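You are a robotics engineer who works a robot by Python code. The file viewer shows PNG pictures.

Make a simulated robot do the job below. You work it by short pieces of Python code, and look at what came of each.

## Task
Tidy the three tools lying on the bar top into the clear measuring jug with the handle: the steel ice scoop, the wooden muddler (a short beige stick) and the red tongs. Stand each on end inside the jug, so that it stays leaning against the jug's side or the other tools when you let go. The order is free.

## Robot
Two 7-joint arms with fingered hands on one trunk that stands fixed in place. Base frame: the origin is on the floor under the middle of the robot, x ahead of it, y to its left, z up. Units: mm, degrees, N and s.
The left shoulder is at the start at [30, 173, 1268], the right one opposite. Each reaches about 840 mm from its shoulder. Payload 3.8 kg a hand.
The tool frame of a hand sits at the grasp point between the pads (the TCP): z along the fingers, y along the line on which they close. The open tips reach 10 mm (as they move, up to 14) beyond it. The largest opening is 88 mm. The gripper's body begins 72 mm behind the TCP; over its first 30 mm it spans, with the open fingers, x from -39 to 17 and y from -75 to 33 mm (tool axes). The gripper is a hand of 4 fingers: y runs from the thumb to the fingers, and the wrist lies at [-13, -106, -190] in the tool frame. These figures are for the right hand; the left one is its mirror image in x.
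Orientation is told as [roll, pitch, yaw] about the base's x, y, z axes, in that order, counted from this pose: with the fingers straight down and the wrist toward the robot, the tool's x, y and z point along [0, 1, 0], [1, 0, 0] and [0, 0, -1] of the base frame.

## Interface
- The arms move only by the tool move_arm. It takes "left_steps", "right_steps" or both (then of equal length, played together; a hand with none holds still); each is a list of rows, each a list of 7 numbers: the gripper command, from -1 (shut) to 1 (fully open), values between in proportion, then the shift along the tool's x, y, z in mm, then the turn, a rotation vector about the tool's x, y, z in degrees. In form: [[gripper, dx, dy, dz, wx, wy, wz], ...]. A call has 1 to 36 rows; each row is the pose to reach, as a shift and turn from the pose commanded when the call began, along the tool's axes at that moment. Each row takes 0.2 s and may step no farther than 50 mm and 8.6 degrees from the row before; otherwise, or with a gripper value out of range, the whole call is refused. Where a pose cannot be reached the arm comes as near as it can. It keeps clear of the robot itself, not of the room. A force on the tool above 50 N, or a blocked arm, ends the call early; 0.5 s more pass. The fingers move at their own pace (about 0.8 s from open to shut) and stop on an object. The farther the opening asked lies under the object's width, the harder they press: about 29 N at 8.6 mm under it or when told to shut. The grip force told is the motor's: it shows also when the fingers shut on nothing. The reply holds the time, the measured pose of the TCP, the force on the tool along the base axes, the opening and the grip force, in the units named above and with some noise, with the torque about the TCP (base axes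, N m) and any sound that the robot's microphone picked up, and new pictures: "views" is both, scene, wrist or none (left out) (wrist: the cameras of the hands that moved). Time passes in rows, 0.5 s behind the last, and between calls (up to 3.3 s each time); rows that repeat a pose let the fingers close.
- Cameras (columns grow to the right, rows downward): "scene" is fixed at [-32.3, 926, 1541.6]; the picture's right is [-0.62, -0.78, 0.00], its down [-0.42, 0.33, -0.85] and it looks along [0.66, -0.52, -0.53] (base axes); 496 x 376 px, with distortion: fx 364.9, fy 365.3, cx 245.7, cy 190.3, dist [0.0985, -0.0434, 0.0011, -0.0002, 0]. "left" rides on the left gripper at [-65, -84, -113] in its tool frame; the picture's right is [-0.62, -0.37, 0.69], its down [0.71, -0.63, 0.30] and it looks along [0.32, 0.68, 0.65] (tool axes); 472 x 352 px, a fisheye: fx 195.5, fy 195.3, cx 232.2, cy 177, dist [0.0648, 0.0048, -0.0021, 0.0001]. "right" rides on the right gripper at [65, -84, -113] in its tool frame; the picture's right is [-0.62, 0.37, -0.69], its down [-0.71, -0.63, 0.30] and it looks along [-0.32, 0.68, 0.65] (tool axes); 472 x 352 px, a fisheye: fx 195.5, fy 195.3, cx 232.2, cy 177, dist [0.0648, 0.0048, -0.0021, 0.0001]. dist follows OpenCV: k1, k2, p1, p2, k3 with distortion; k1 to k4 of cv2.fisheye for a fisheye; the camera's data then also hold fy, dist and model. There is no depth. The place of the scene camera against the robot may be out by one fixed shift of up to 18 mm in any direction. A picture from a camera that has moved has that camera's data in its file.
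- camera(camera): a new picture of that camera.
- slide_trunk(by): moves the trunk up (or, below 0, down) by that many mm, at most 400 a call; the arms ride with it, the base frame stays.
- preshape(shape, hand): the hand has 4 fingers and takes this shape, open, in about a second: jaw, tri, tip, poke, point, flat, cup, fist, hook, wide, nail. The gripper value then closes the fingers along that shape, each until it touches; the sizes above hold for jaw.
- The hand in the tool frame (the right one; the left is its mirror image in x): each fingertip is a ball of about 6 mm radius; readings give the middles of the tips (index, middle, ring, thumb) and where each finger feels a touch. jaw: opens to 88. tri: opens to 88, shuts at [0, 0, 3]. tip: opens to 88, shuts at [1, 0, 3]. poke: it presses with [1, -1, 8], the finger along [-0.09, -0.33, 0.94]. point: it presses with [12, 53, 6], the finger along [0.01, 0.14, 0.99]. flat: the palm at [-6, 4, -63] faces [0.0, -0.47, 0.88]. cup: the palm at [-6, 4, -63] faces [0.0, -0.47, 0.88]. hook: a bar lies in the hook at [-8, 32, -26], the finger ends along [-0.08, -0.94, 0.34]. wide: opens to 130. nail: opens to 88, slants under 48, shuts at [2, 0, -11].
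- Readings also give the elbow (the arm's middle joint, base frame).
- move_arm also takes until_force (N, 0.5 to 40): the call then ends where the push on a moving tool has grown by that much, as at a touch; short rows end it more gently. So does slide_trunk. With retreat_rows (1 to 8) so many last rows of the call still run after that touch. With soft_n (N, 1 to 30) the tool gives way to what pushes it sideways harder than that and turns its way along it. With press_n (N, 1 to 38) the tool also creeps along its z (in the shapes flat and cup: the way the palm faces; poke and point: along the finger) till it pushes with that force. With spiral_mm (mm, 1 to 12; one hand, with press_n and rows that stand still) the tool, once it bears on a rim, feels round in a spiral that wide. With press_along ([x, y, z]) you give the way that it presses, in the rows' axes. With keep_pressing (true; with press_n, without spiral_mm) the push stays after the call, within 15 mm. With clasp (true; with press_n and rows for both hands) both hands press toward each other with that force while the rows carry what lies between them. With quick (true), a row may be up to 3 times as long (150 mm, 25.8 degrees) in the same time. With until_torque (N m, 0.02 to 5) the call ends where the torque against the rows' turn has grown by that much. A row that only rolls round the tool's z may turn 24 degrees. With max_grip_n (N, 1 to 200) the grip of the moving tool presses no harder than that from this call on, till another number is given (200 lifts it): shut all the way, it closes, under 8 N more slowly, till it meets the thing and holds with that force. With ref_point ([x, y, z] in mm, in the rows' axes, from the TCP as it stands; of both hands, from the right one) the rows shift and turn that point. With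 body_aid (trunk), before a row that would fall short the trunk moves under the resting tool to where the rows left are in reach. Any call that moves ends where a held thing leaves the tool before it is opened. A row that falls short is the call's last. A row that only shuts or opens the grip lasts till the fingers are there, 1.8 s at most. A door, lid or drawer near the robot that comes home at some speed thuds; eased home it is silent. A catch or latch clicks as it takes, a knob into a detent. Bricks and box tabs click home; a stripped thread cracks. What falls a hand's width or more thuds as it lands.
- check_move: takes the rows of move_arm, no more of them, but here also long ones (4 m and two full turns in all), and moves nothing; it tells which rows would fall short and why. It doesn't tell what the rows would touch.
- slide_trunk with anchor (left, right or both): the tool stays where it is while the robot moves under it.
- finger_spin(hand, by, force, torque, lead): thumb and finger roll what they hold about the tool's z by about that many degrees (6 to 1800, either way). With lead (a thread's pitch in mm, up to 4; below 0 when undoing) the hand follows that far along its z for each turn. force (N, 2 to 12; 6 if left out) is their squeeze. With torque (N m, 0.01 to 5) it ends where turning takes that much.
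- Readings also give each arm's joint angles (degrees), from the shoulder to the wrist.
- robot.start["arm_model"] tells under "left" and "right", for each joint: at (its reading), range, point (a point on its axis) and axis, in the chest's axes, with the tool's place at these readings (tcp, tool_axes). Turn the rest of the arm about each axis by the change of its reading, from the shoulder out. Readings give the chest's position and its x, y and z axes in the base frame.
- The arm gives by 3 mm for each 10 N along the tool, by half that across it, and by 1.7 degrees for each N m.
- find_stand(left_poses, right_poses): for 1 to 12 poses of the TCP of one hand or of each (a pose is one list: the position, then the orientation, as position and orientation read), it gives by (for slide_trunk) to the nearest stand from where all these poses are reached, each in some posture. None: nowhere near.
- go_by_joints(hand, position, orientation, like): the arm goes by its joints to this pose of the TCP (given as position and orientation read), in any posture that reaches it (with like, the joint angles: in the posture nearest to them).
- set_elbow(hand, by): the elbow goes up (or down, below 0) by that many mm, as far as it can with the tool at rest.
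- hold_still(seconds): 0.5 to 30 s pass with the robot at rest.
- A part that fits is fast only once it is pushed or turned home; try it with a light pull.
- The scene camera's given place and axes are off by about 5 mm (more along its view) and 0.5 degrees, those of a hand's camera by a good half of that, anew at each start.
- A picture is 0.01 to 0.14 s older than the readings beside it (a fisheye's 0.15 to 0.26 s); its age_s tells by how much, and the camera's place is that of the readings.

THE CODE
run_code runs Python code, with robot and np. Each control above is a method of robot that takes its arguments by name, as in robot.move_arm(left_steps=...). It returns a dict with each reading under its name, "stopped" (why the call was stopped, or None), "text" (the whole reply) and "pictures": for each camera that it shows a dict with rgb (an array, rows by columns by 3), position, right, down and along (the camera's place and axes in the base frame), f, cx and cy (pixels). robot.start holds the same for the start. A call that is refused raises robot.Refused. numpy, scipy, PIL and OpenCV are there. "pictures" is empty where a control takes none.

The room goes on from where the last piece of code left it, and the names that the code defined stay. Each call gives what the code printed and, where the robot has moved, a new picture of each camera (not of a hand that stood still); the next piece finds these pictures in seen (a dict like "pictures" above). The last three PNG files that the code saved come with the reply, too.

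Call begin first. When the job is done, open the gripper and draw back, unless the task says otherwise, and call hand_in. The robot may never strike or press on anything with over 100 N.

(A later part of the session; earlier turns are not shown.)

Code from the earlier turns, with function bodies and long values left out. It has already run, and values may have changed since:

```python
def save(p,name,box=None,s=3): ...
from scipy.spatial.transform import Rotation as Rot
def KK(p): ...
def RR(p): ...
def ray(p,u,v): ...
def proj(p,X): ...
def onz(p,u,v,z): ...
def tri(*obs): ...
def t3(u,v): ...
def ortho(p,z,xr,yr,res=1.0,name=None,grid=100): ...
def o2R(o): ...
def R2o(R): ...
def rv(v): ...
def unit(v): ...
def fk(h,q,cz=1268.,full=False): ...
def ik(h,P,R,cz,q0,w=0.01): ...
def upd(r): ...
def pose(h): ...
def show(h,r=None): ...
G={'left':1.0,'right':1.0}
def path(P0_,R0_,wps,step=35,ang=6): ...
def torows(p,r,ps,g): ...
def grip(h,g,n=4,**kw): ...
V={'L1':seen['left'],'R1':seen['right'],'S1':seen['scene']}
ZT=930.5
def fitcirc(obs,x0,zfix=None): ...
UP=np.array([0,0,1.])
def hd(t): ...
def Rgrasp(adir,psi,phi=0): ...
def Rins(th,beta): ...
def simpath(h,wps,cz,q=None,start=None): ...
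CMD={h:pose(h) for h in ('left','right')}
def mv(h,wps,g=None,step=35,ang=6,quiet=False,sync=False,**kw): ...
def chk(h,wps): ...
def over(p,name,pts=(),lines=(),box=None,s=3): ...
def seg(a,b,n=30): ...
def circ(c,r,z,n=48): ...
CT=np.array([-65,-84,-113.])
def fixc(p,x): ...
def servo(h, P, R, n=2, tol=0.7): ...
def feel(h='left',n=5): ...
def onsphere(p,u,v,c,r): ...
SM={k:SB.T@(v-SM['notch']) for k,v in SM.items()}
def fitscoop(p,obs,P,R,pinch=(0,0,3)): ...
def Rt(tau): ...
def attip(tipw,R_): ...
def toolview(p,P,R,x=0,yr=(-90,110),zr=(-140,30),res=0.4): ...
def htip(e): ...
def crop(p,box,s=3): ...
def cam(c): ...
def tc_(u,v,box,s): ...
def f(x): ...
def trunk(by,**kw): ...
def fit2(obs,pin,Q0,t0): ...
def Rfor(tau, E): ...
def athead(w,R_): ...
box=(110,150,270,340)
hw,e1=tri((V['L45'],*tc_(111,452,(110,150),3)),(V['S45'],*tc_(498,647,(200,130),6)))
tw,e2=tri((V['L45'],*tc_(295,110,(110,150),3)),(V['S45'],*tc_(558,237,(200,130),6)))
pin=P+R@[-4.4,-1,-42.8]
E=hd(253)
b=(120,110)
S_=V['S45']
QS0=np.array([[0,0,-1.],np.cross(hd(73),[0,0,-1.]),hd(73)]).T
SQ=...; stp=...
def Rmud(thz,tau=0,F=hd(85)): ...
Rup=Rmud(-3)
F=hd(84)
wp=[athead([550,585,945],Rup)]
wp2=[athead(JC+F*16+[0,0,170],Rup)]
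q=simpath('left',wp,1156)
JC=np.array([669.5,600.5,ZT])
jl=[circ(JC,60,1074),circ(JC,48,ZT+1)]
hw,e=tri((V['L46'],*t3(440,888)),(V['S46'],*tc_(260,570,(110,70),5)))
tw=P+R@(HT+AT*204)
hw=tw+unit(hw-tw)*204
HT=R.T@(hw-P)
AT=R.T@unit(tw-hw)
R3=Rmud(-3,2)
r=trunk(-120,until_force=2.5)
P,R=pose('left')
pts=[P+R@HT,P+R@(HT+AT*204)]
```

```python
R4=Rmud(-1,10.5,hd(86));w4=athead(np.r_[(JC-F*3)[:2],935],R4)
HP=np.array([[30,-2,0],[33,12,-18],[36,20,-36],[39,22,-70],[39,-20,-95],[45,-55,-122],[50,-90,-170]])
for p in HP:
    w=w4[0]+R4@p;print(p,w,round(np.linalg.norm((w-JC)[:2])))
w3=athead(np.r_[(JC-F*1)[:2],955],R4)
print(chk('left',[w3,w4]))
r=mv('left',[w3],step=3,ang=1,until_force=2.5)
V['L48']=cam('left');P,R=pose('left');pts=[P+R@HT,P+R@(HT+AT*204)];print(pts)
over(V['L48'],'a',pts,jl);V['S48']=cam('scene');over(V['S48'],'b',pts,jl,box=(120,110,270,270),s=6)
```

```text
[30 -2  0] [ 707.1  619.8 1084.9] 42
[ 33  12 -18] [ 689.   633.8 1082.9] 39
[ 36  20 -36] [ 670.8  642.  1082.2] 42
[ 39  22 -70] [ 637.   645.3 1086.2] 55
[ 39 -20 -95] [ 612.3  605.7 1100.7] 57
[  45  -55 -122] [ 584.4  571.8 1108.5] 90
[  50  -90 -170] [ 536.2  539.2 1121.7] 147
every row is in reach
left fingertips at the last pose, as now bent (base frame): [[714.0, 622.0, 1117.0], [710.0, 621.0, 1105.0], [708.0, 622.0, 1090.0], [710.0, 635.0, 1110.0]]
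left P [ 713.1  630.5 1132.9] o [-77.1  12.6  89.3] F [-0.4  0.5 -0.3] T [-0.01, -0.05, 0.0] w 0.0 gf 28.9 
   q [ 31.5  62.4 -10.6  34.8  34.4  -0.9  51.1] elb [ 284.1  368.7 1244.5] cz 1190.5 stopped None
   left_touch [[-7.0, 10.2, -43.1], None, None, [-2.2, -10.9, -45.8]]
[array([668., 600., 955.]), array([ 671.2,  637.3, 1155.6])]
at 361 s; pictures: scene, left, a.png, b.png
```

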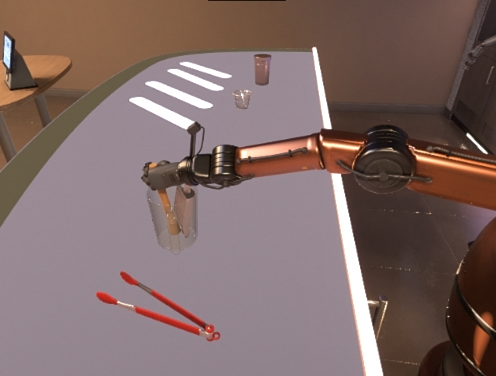

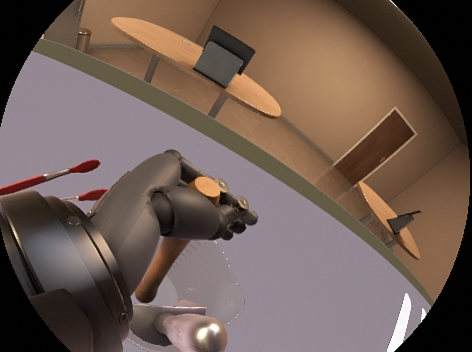

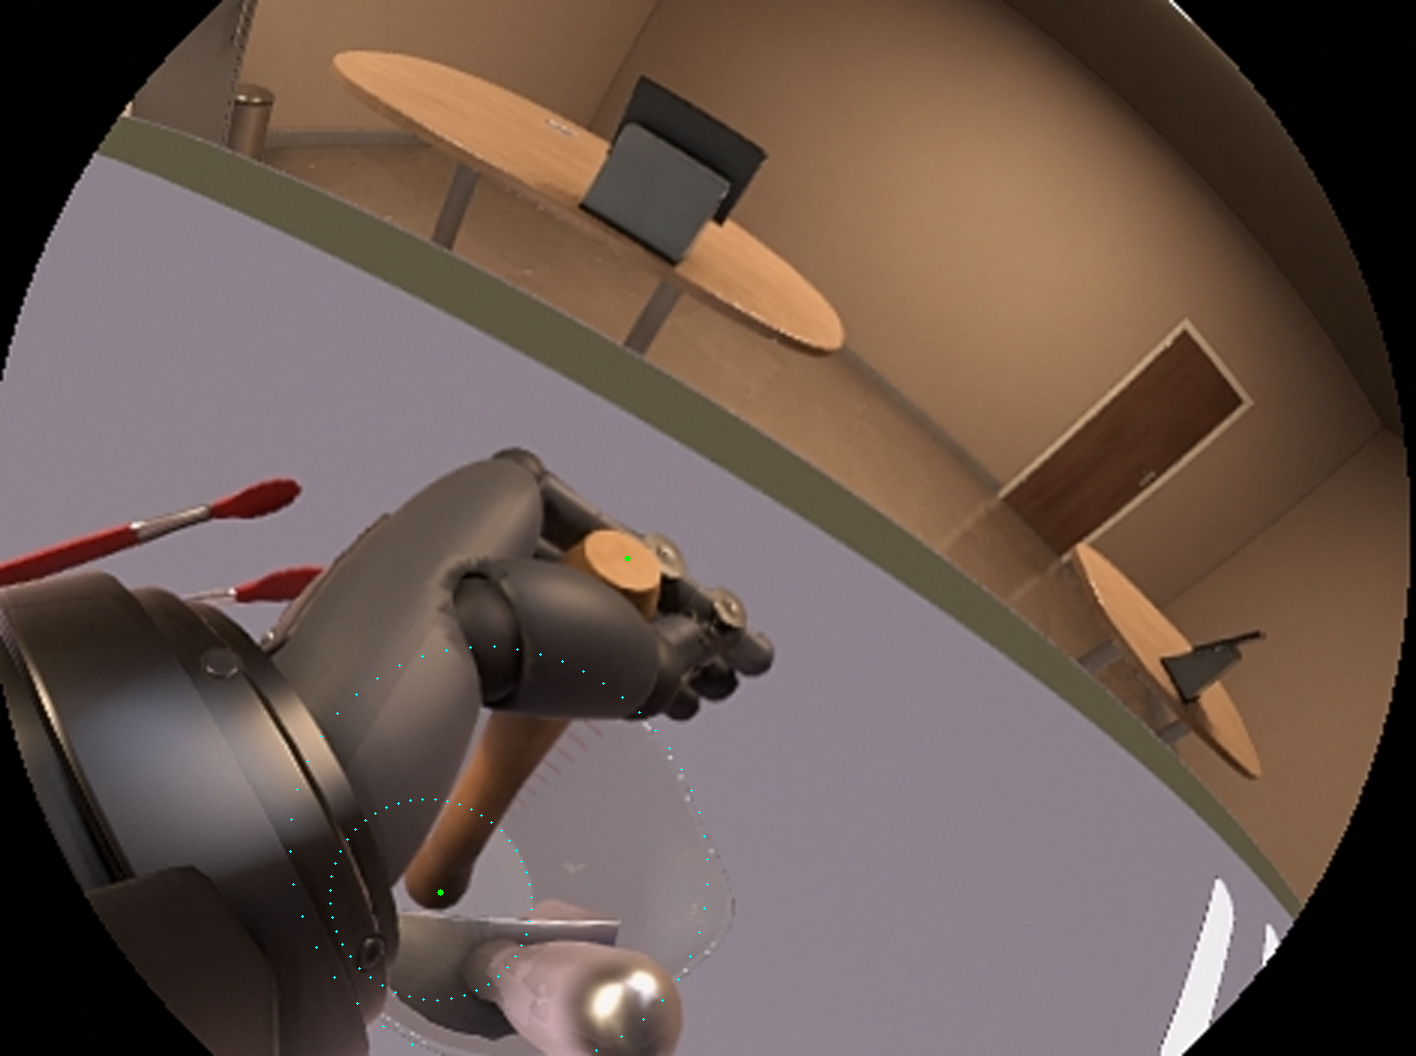

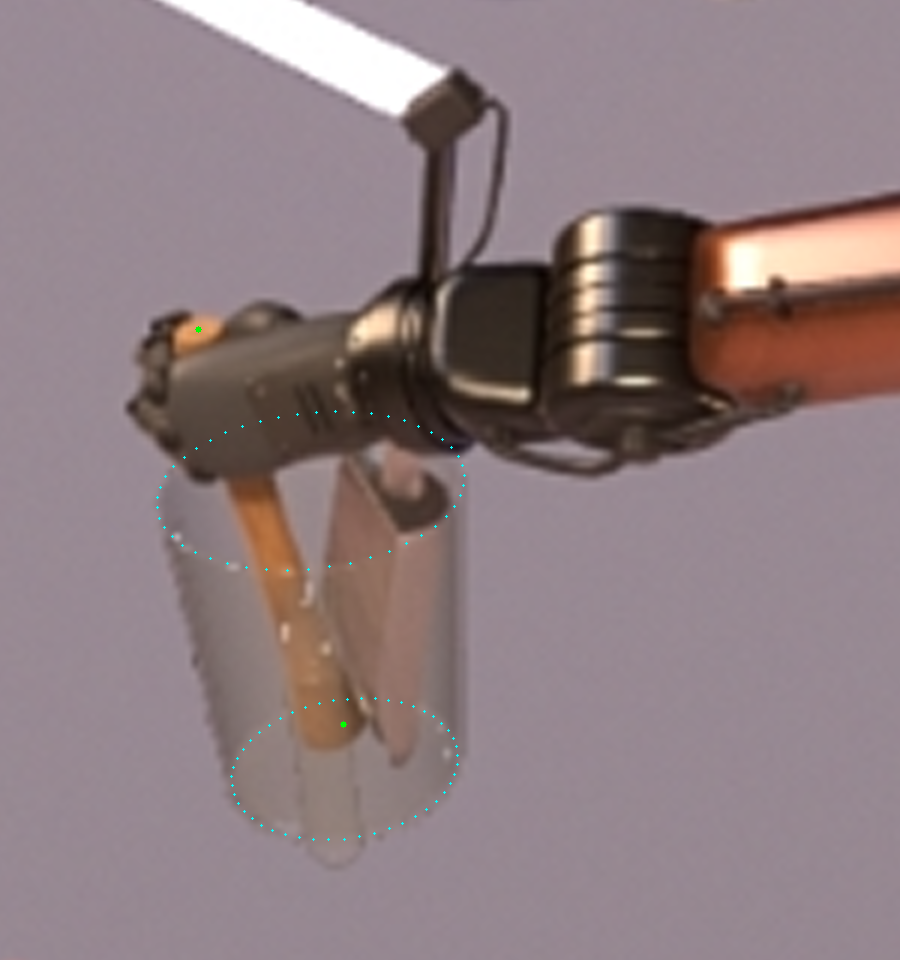

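```python
w5=athead(np.r_[(JC-F*5)[:2],942],R4)
r=mv('left',[w5],step=2,until_force=2.5)
if not r['stopped']: r=mv('left',[(w5[0]-[0,0,12],R4)],step=1.2,until_force=1.8)
feel(n=2)
V['L49']=cam('left');P,R=pose('left');pts=[P+R@HT,P+R@(HT+AT*204)];print(pts)
over(V['L49'],'a',pts,jl);V['S49']=cam('scene');over(V['S49'],'b',pts,jl,box=(120,110,270,270),s=6)
```

```text
left P [ 713.1  625.4 1118. ] o [-77.1  12.5  89.3] F [-0.2 -0.9  0. ] T [0.0, -0.03, 0.01] w 0.0 gf 28.4 
   q [33.4 62.2 -4.3 37.6 30.8 -4.3 49.3] elb [ 281.9  373.2 1245.6] cz 1190.5 stopped None
   left_touch [[-7.3, 10.3, -42.9], None, None, [-1.9, -11.3, -45.7]]
left P [ 713.2  625.3 1112.4] o [-77.   12.5  89.3] F [0.5 0.2 0.5] T [-0.02, 0.02, -0.02] w 0.0 gf 28.9 
   q [33.7 63.1 -4.  36.7 30.7 -4.2 49.1] elb [ 281.2  375.3 1237.8] cz 1190.5 stopped stopped in row 8 (left hand): the force on the tool changed by as much as was asked; the commanded pose now lies on the row's line, as far along as the tool got
   left_touch [[-7.8, 10.2, -42.9], None, None, [-2.0, -10.8, -44.8]]
index [-3.9 -7.1 -0.8] [ -7.4  10.1 -43.5] d [ -3.5  17.1 -42.7] 2
middle [ 8.5 -5.7 -1.3] [nan nan nan] d [nan nan nan] 0
ring [22.6 -1.6  0. ] [nan nan nan] d [nan nan nan] 0
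thumb [ 0.9  8.3 -3. ] [ -2.4 -11.3 -44.8] d [ -3.3 -19.6 -41.8] 2
w [0.0, 0.0] gf 28.9 F [0.1, -0.55, 1.5]
[array([667.1, 597.4, 934.9]), array([ 670.5,  634.4, 1135.5])]
at 366 s; pictures: scene, left, a.png, b.png
```

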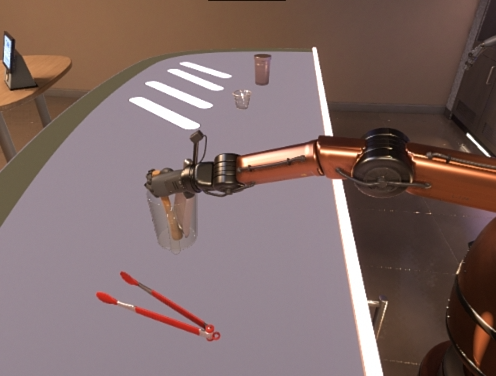

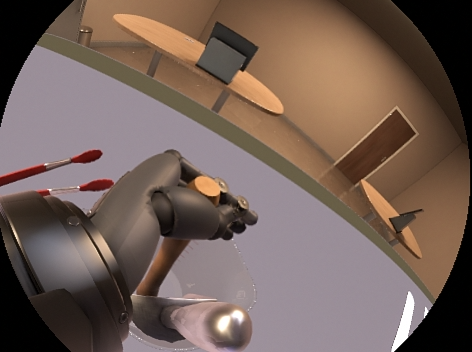

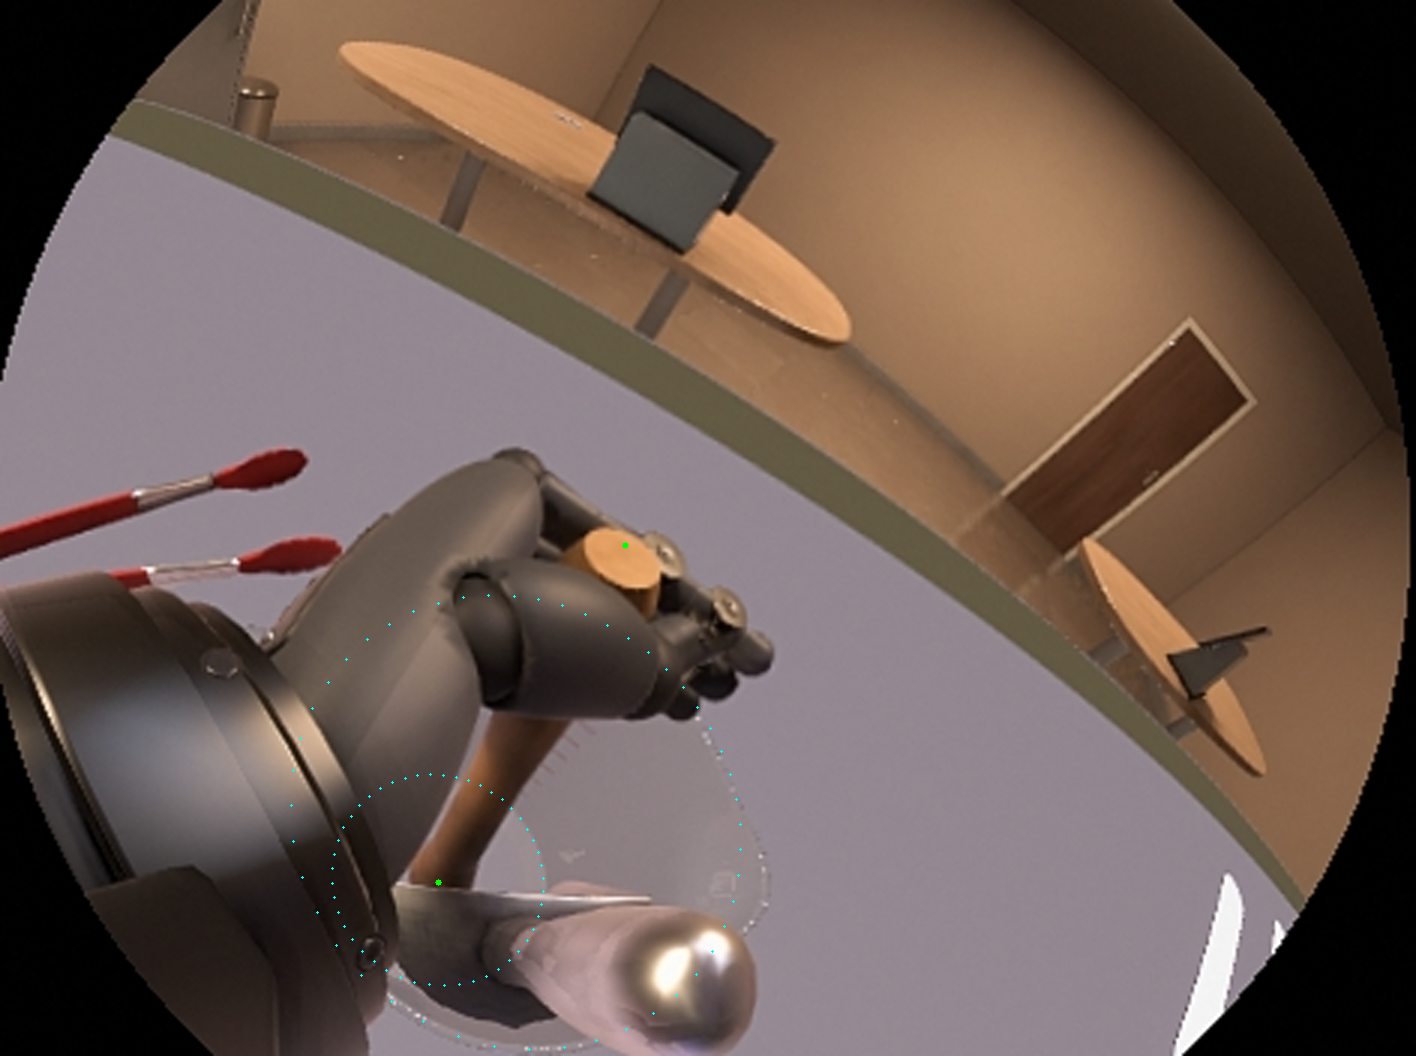

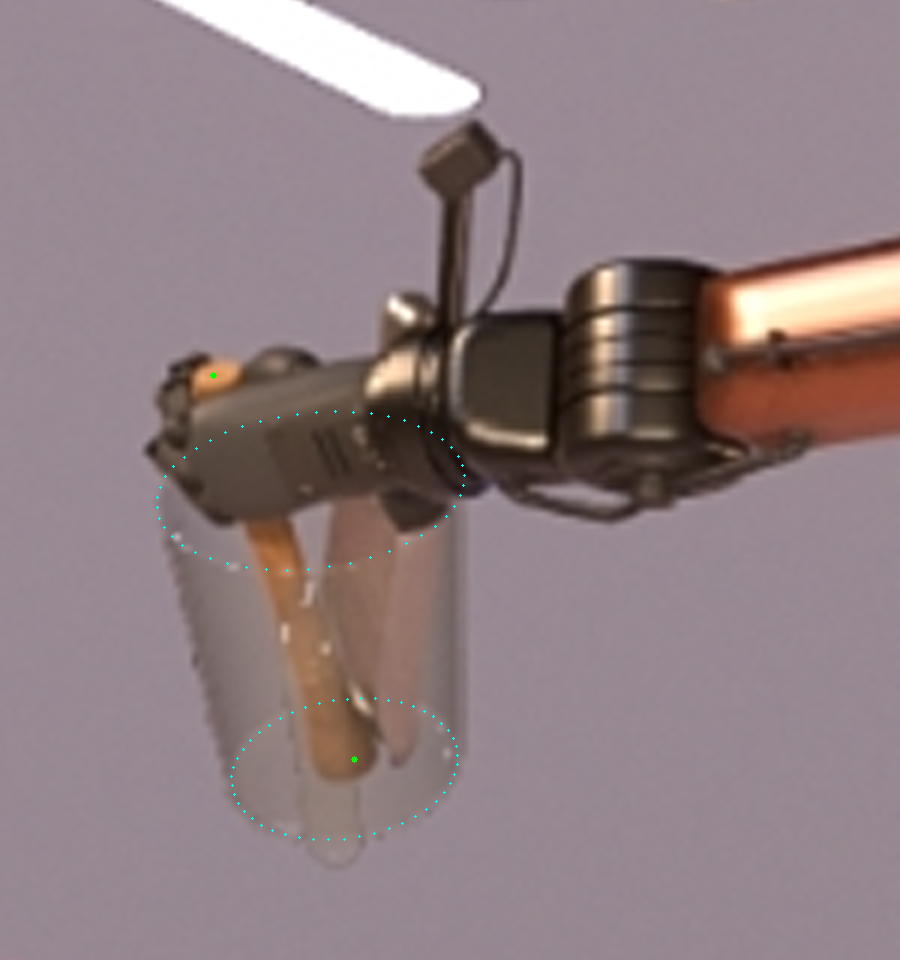

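```python
P,R=pose('left');CMD['left']=(P,R)
F2=hd(88)
r=mv('left',[(P+F2*8+[0,0,-1.2],R)],step=1.5)
for g in (-0.8,-0.6):
    G['left']=g;r=upd(robot.move_arm(left_steps=[[g,0,0,0,0,0,0]]*3));print(g,r['left_grip_width'],r.get('left_touch'),r['left_contact_force'])
save(cam('left'),'c')
r=mv('left',[(CMD['left'][0]+[0,0,7],R)],step=2,g=-0.5,quiet=True)
r=upd(robot.move_arm(left_steps=[[float(g),0,0,0,0,0,0] for g in np.linspace(-0.45,0.25,8)]));G['left']=0.25;show('left',r)
V['L50']=cam('left');over(V['L50'],'a',[],jl);V['S50']=cam('scene');over(V['S50'],'b',[],jl,box=(120,110,270,270),s=6)
```

```text
left P [ 712.8  633.5 1111.7] o [-77.   12.5  89.4] F [ 0.4 -0.6  0.7] T [-0.03, 0.09, -0.03] w 0.0 gf 28.1 
   q [33.6 64.9 -6.7 32.9 32.4 -1.8 49.7] elb [ 284.4  374.5 1228.9] cz 1190.5 stopped None
   left_touch [[-7.3, 10.2, -43.2], None, None, [-1.9, -11.2, -45.2]]
-0.8 4.7 None [0.0, 0.1, 0.5]
-0.6 8.2 None [-0.5, 0.0, 0.3]
left P [ 714.4  634.2 1118.9] o [-77.1  12.5  89.3] F [ 0.1 -0.2  0.2] T [0.03, 0.0, 0.01] w 16.0 gf 0.0 
   q [32.9 64.5 -8.6 32.7 33.5 -1.1 50.3] elb [ 283.7  370.5 1235. ] cz 1190.5 stopped None
at 420 s; pictures: scene, left, c.png, a.png, b.png
```

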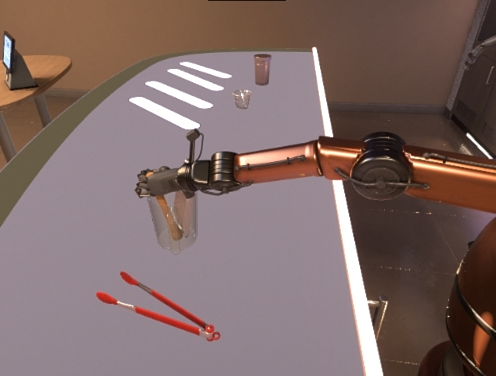

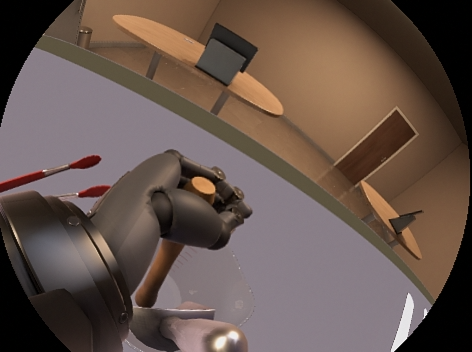

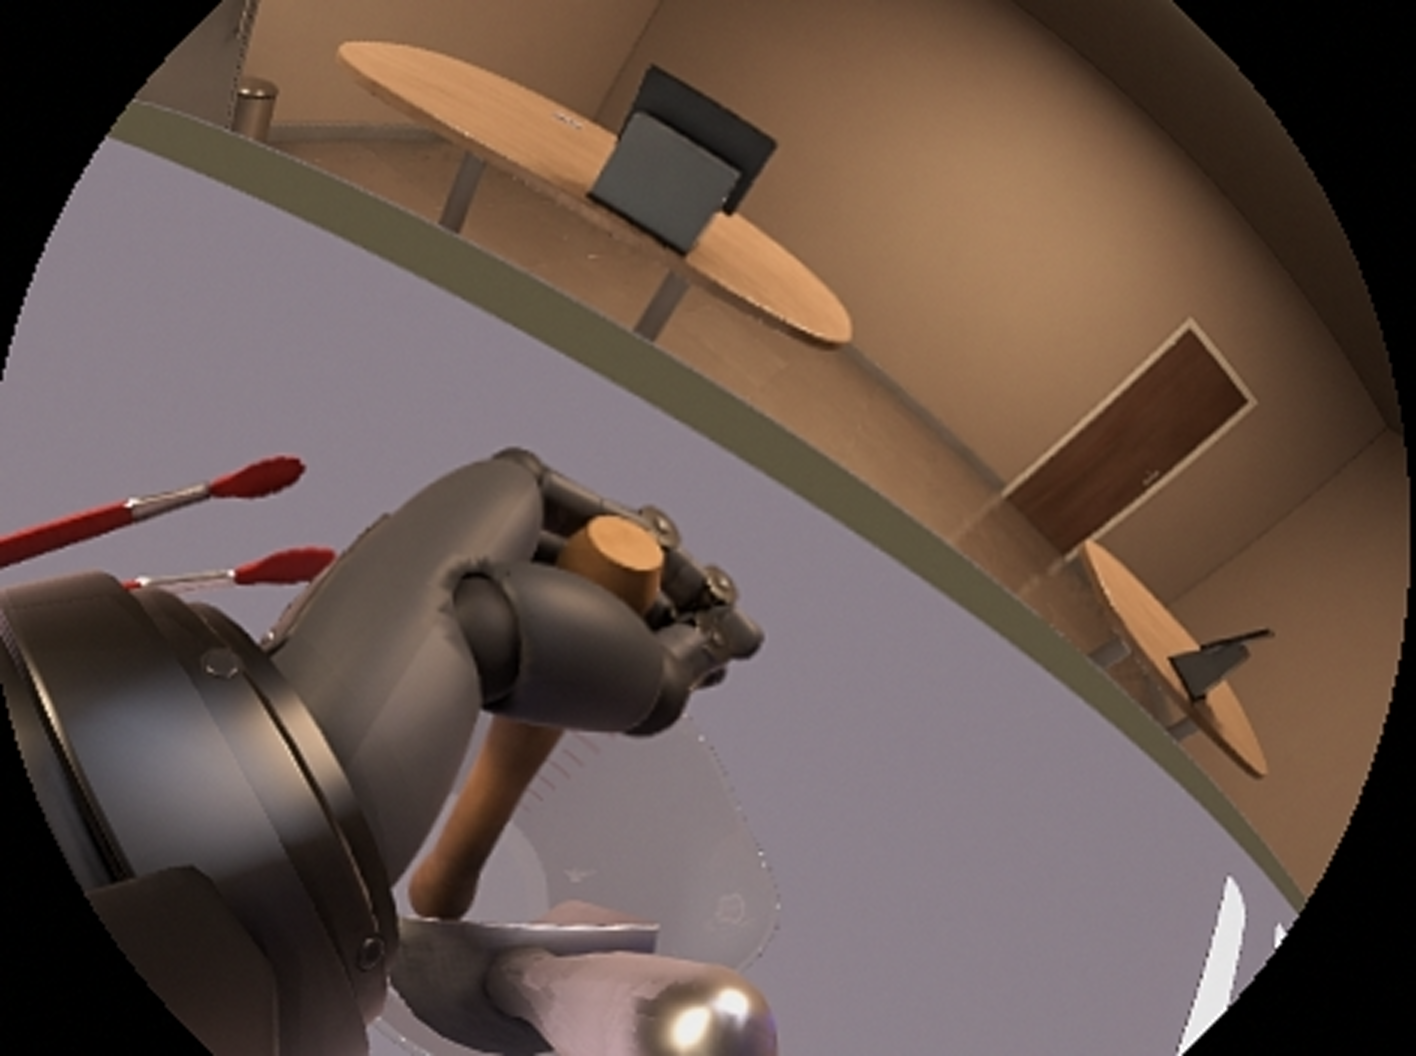

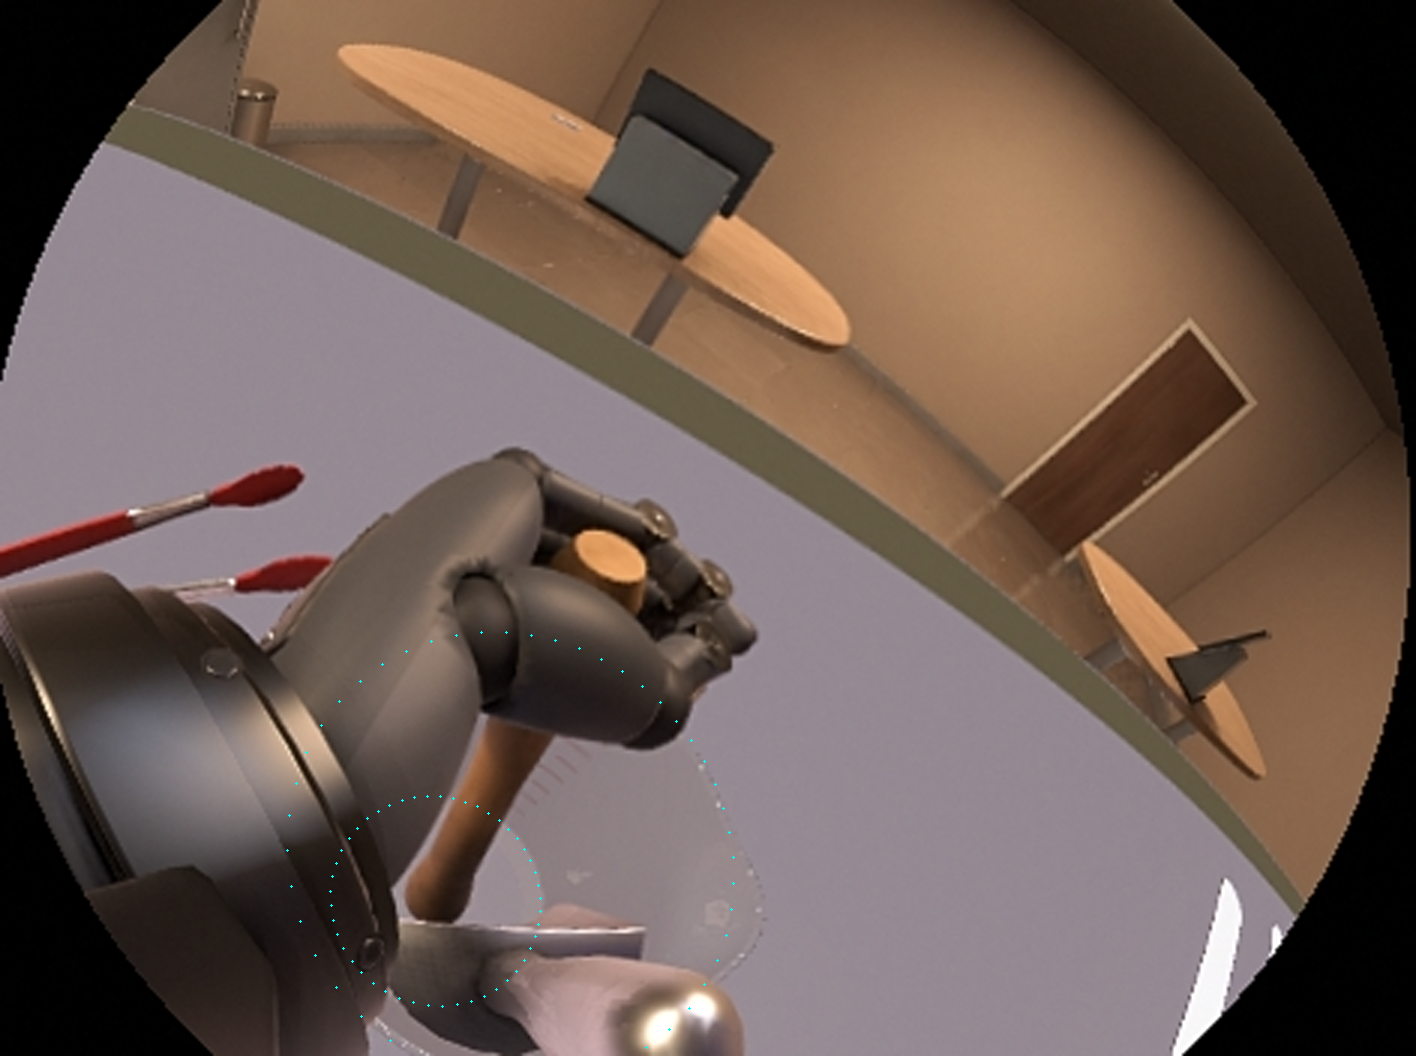

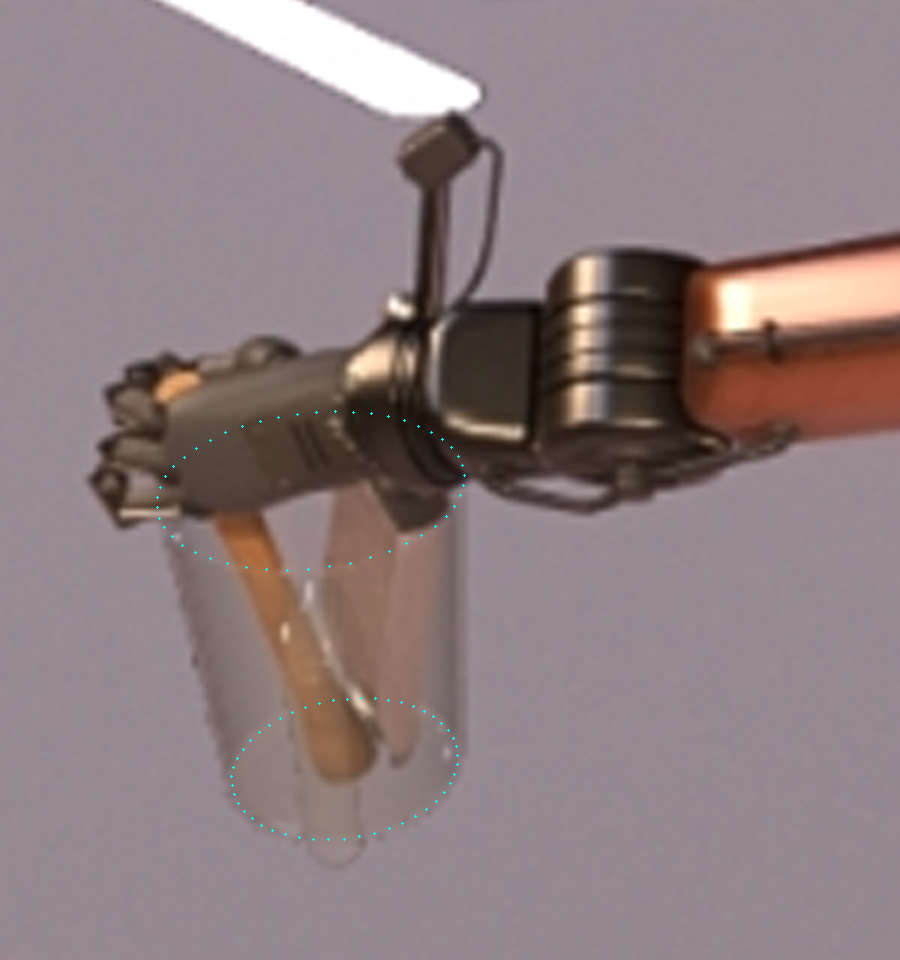

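```python
r=upd(robot.move_arm(left_steps=[[0.3,0,0,0,0,0,0]]*3));G['left']=0.3;show('left',r);print(r['t'],r['left_fingertips'])
V['L50']=cam('left');over(V['L50'],'a',[],jl);V['S50']=cam('scene');over(V['S50'],'b',[],jl,box=(120,110,270,270),s=6)
```

```text
left P [ 714.4  634.2 1118.9] o [-77.1  12.5  89.3] F [-0.8 -0.1 -0.3] T [-0.01, -0.02, 0.0] w 18.1 gf 0.1 
   q [32.9 64.5 -8.6 32.7 33.5 -1.1 50.3] elb [ 283.7  370.5 1235. ] cz 1190.5 stopped None
427.6 [[-4.9, -0.7, -5.5], [9.5, 2.3, -7.5], [23.4, 34.8, 0.5], [0.7, 6.1, -7.0]]
at 430 s; pictures: scene, a.png, b.png
```

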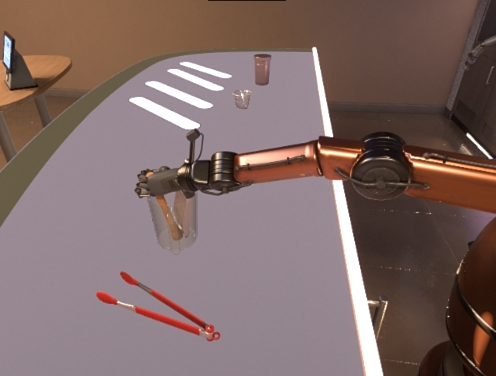

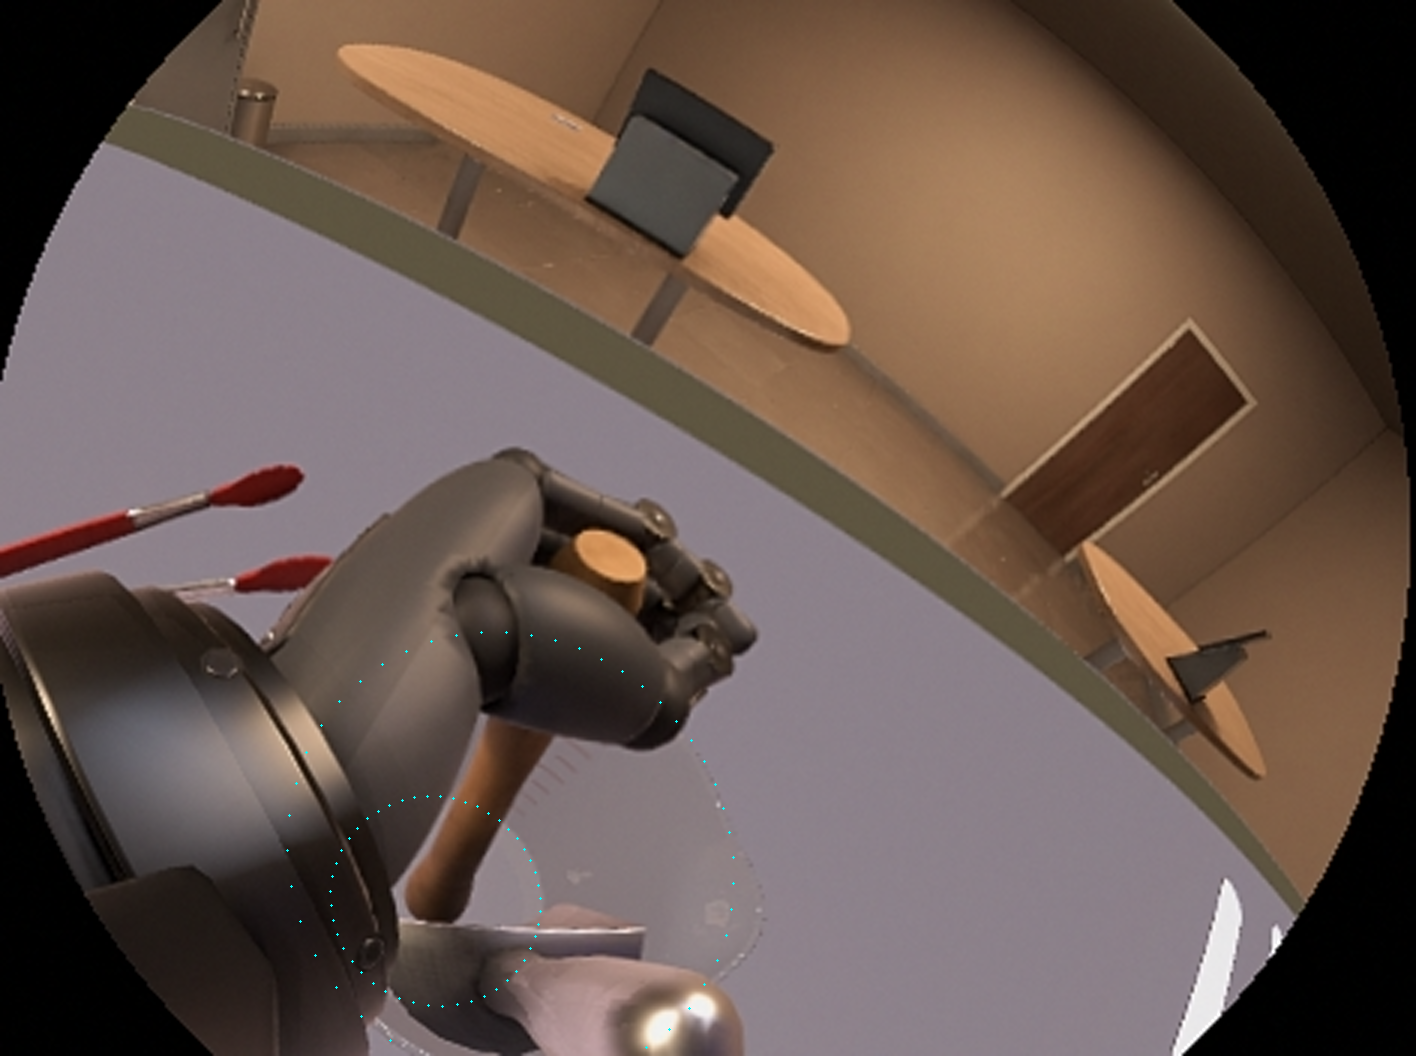

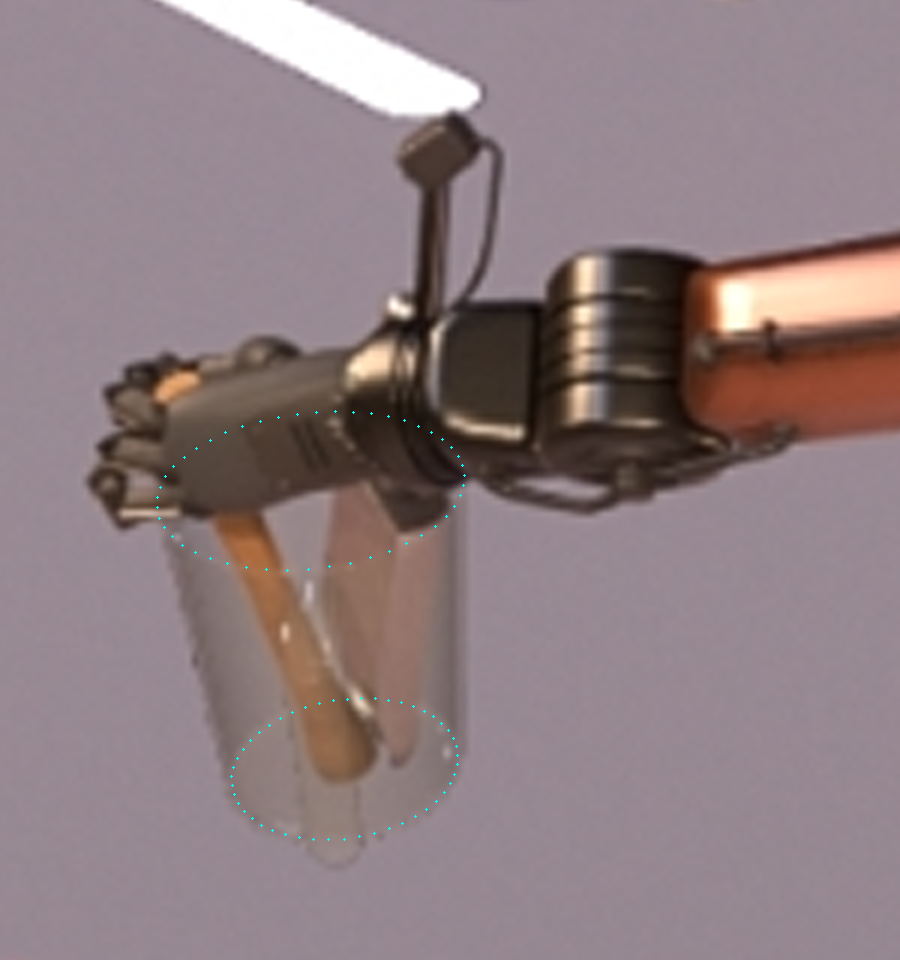

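```python
P,R=CMD['left']
wp=[(P+F2*9+[0,0,3],R),(P+F2*10+[0,0,25],R),(P+F2*8+[-3,0,60],R)]
print(chk('left',wp))
r=mv('left',wp,step=2.5,until_force=3);print(r['t'],r['left_fingertips'])
V['L51']=cam('left');over(V['L51'],'a',[],jl);V['S51']=cam('scene');over(V['S51'],'b',[],jl,box=(120,110,270,270),s=6)
```

```text
every row is in reach
left fingertips at the last pose, as now bent (base frame): [[707.0, 642.0, 1184.0], [702.0, 642.0, 1171.0], [707.0, 671.0, 1149.0], [705.0, 647.0, 1177.0]]
left P [ 711.2  642.9 1179.2] o [-77.1  12.5  89.3] F [ 0.  -0.8 -0.3] T [-0.02, -0.01, -0.04] w 18.2 gf 0.1 
   q [ 28.3  62.4 -26.3  27.7  37.7   8.5  61.3] elb [ 287.2  361.1 1250.8] cz 1190.5 stopped None
438.2 [[-4.9, -0.7, -5.5], [9.5, 2.3, -7.5], [23.4, 34.8, 0.5], [0.7, 6.1, -7.0]]
at 440 s; pictures: scene, left, a.png, b.png
```

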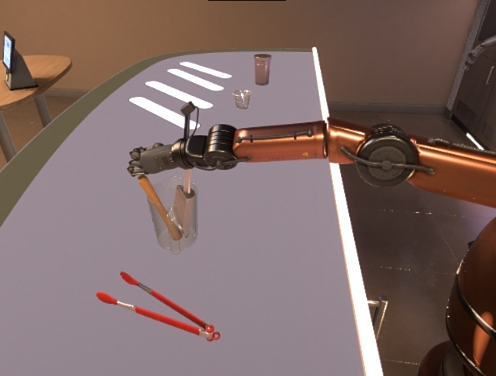

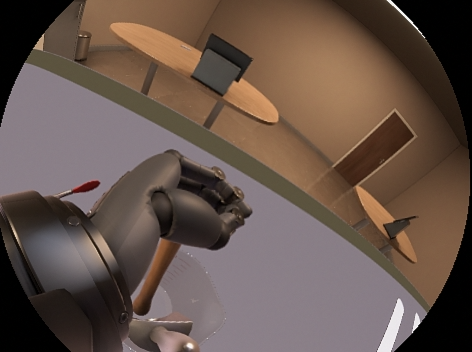

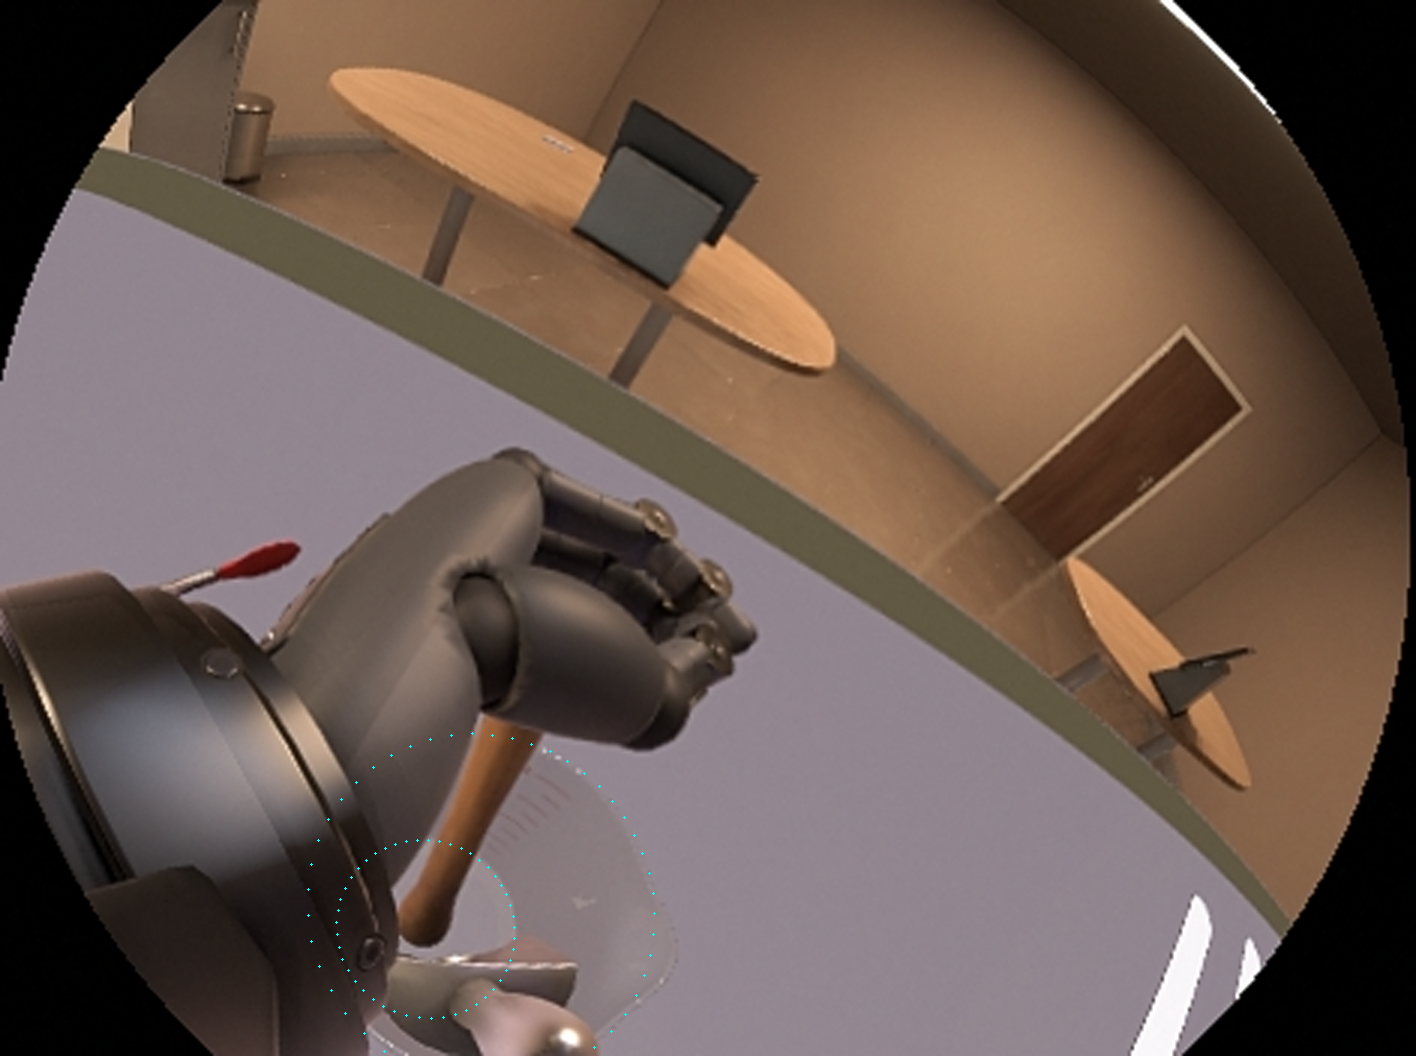

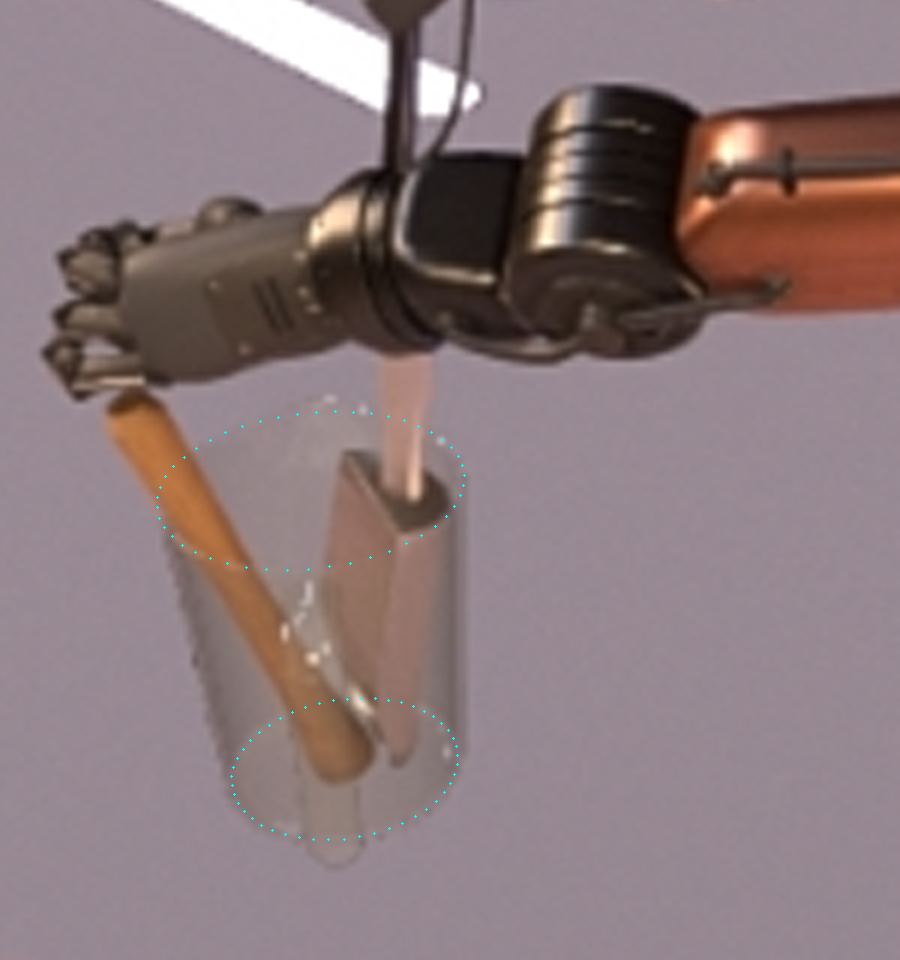

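```python
P,R=CMD['left']
wp=[(P+[-15,-10,50],R),([560,560,1270],R)]
r=mv('left',wp,step=15)
r=grip('left',1,4);print(r['left_fingertips'])
```

```text
left P [ 561.3  558.8 1269.9] o [-77.1  12.5  89.4] F [0.3 0.4 0.1] T [-0.03, -0.01, 0.0] w 18.2 gf 0.1 
   q [ 39.8  15.7   7.7  96.4  20.  -17.2  55.3] elb [ 126.9  343.1 1448.4] cz 1190.5 stopped None
left P [ 561.3  558.8 1269.7] o [-77.1  12.5  89.3] F [ 0.  -0.3  0.3] T [-0.03, 0.03, -0.01] w 82.7 gf 0.1 
   q [ 39.9  15.7   7.7  96.4  19.9 -17.2  55.4] elb [ 126.9  343.1 1448.4] cz 1190.5 stopped None
[[-4.6, 50.3, 2.3], [8.5, 49.8, 3.1], [23.2, 49.8, -0.2], [0.2, -49.9, 0.3]]
at 452 s; pictures: scene, left
```

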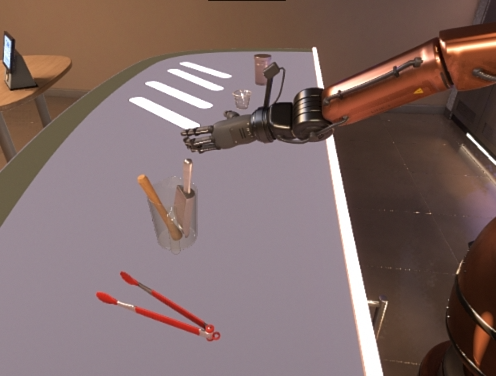

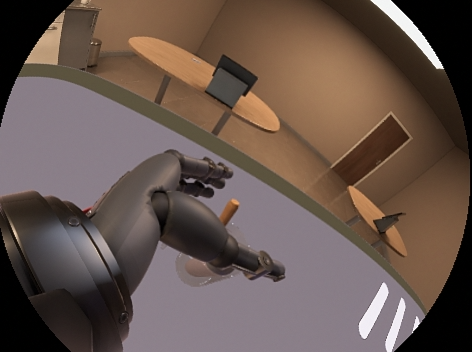

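```python
Rv=Rgrasp(22,25);W=np.array([30,173,1355.])+hd(35)*585;Pv=W-Rv@[13,-106,-190];print(Pv,Pv+Rv@CT)
wp=[([520,580,1280],o2R([-40,0,95])),([540,620,1260],Rv),(Pv,Rv)]
print(chk('left',wp));simpath('left',wp,1190)
mv('left',wp,g=0)
V['L52']=cam('left');V['S52']=cam('scene');over(V['L52'],'a',[],jl,box=(270,180,450,350),s=7)
ortho(V['L52'],1074,(590,750),(520,690),0.2,'b',grid=20);ortho(V['L52'],945,(590,750),(520,690),0.2,'c',grid=20);
```

```text
[ 554.9  641.3 1188.3] [ 596.7  567.6 1318.2]
every row is in reach
left fingertips at the last pose, as now bent (base frame): [[542.0, 687.0, 1188.0], [530.0, 683.0, 1181.0], [517.0, 677.0, 1178.0], [575.0, 593.0, 1187.0]]
[ 520  580 1280] [-40.   0.  95.] q [-22.5  35.6 -83.9  80.1  26.9  25.6  51.2] err 0.0 elb [ 219.2  224.5 1448.5] wr [ 398.   463.  1417.3] 521
[ 540  620 1260] [-25.   0. 112.] q [  2.7  53.9 -85.9  38.4  24.5  63.6  73.9] err 0.0 elb [ 289.6  282.5 1350.8] wr [ 494.6  487.4 1426.7] 609
[ 554.9  641.3 1188.3] [-25.   0. 112.] q [  7.5  59.8 -83.2  39.   26.9  57.1  75.9] err 0.0 elb [ 303.5  294.9 1314.7] wr [ 509.5  508.8 1355. ] 608
left P [ 557.6  639.5 1188.2] o [-25.1   0.1 112.1] F [0.7 0.1 0.4] T [0.0, 0.02, 0.01] w 43.6 gf 0.0 
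   q [ 23.4  45.1 -13.   39.7 134.2 -60.2 -79.3] elb [ 258.9  343.7 1343.8] cz 1190.5 stopped None
at 456 s; pictures: scene, left, a.png, b.png, c.png
```

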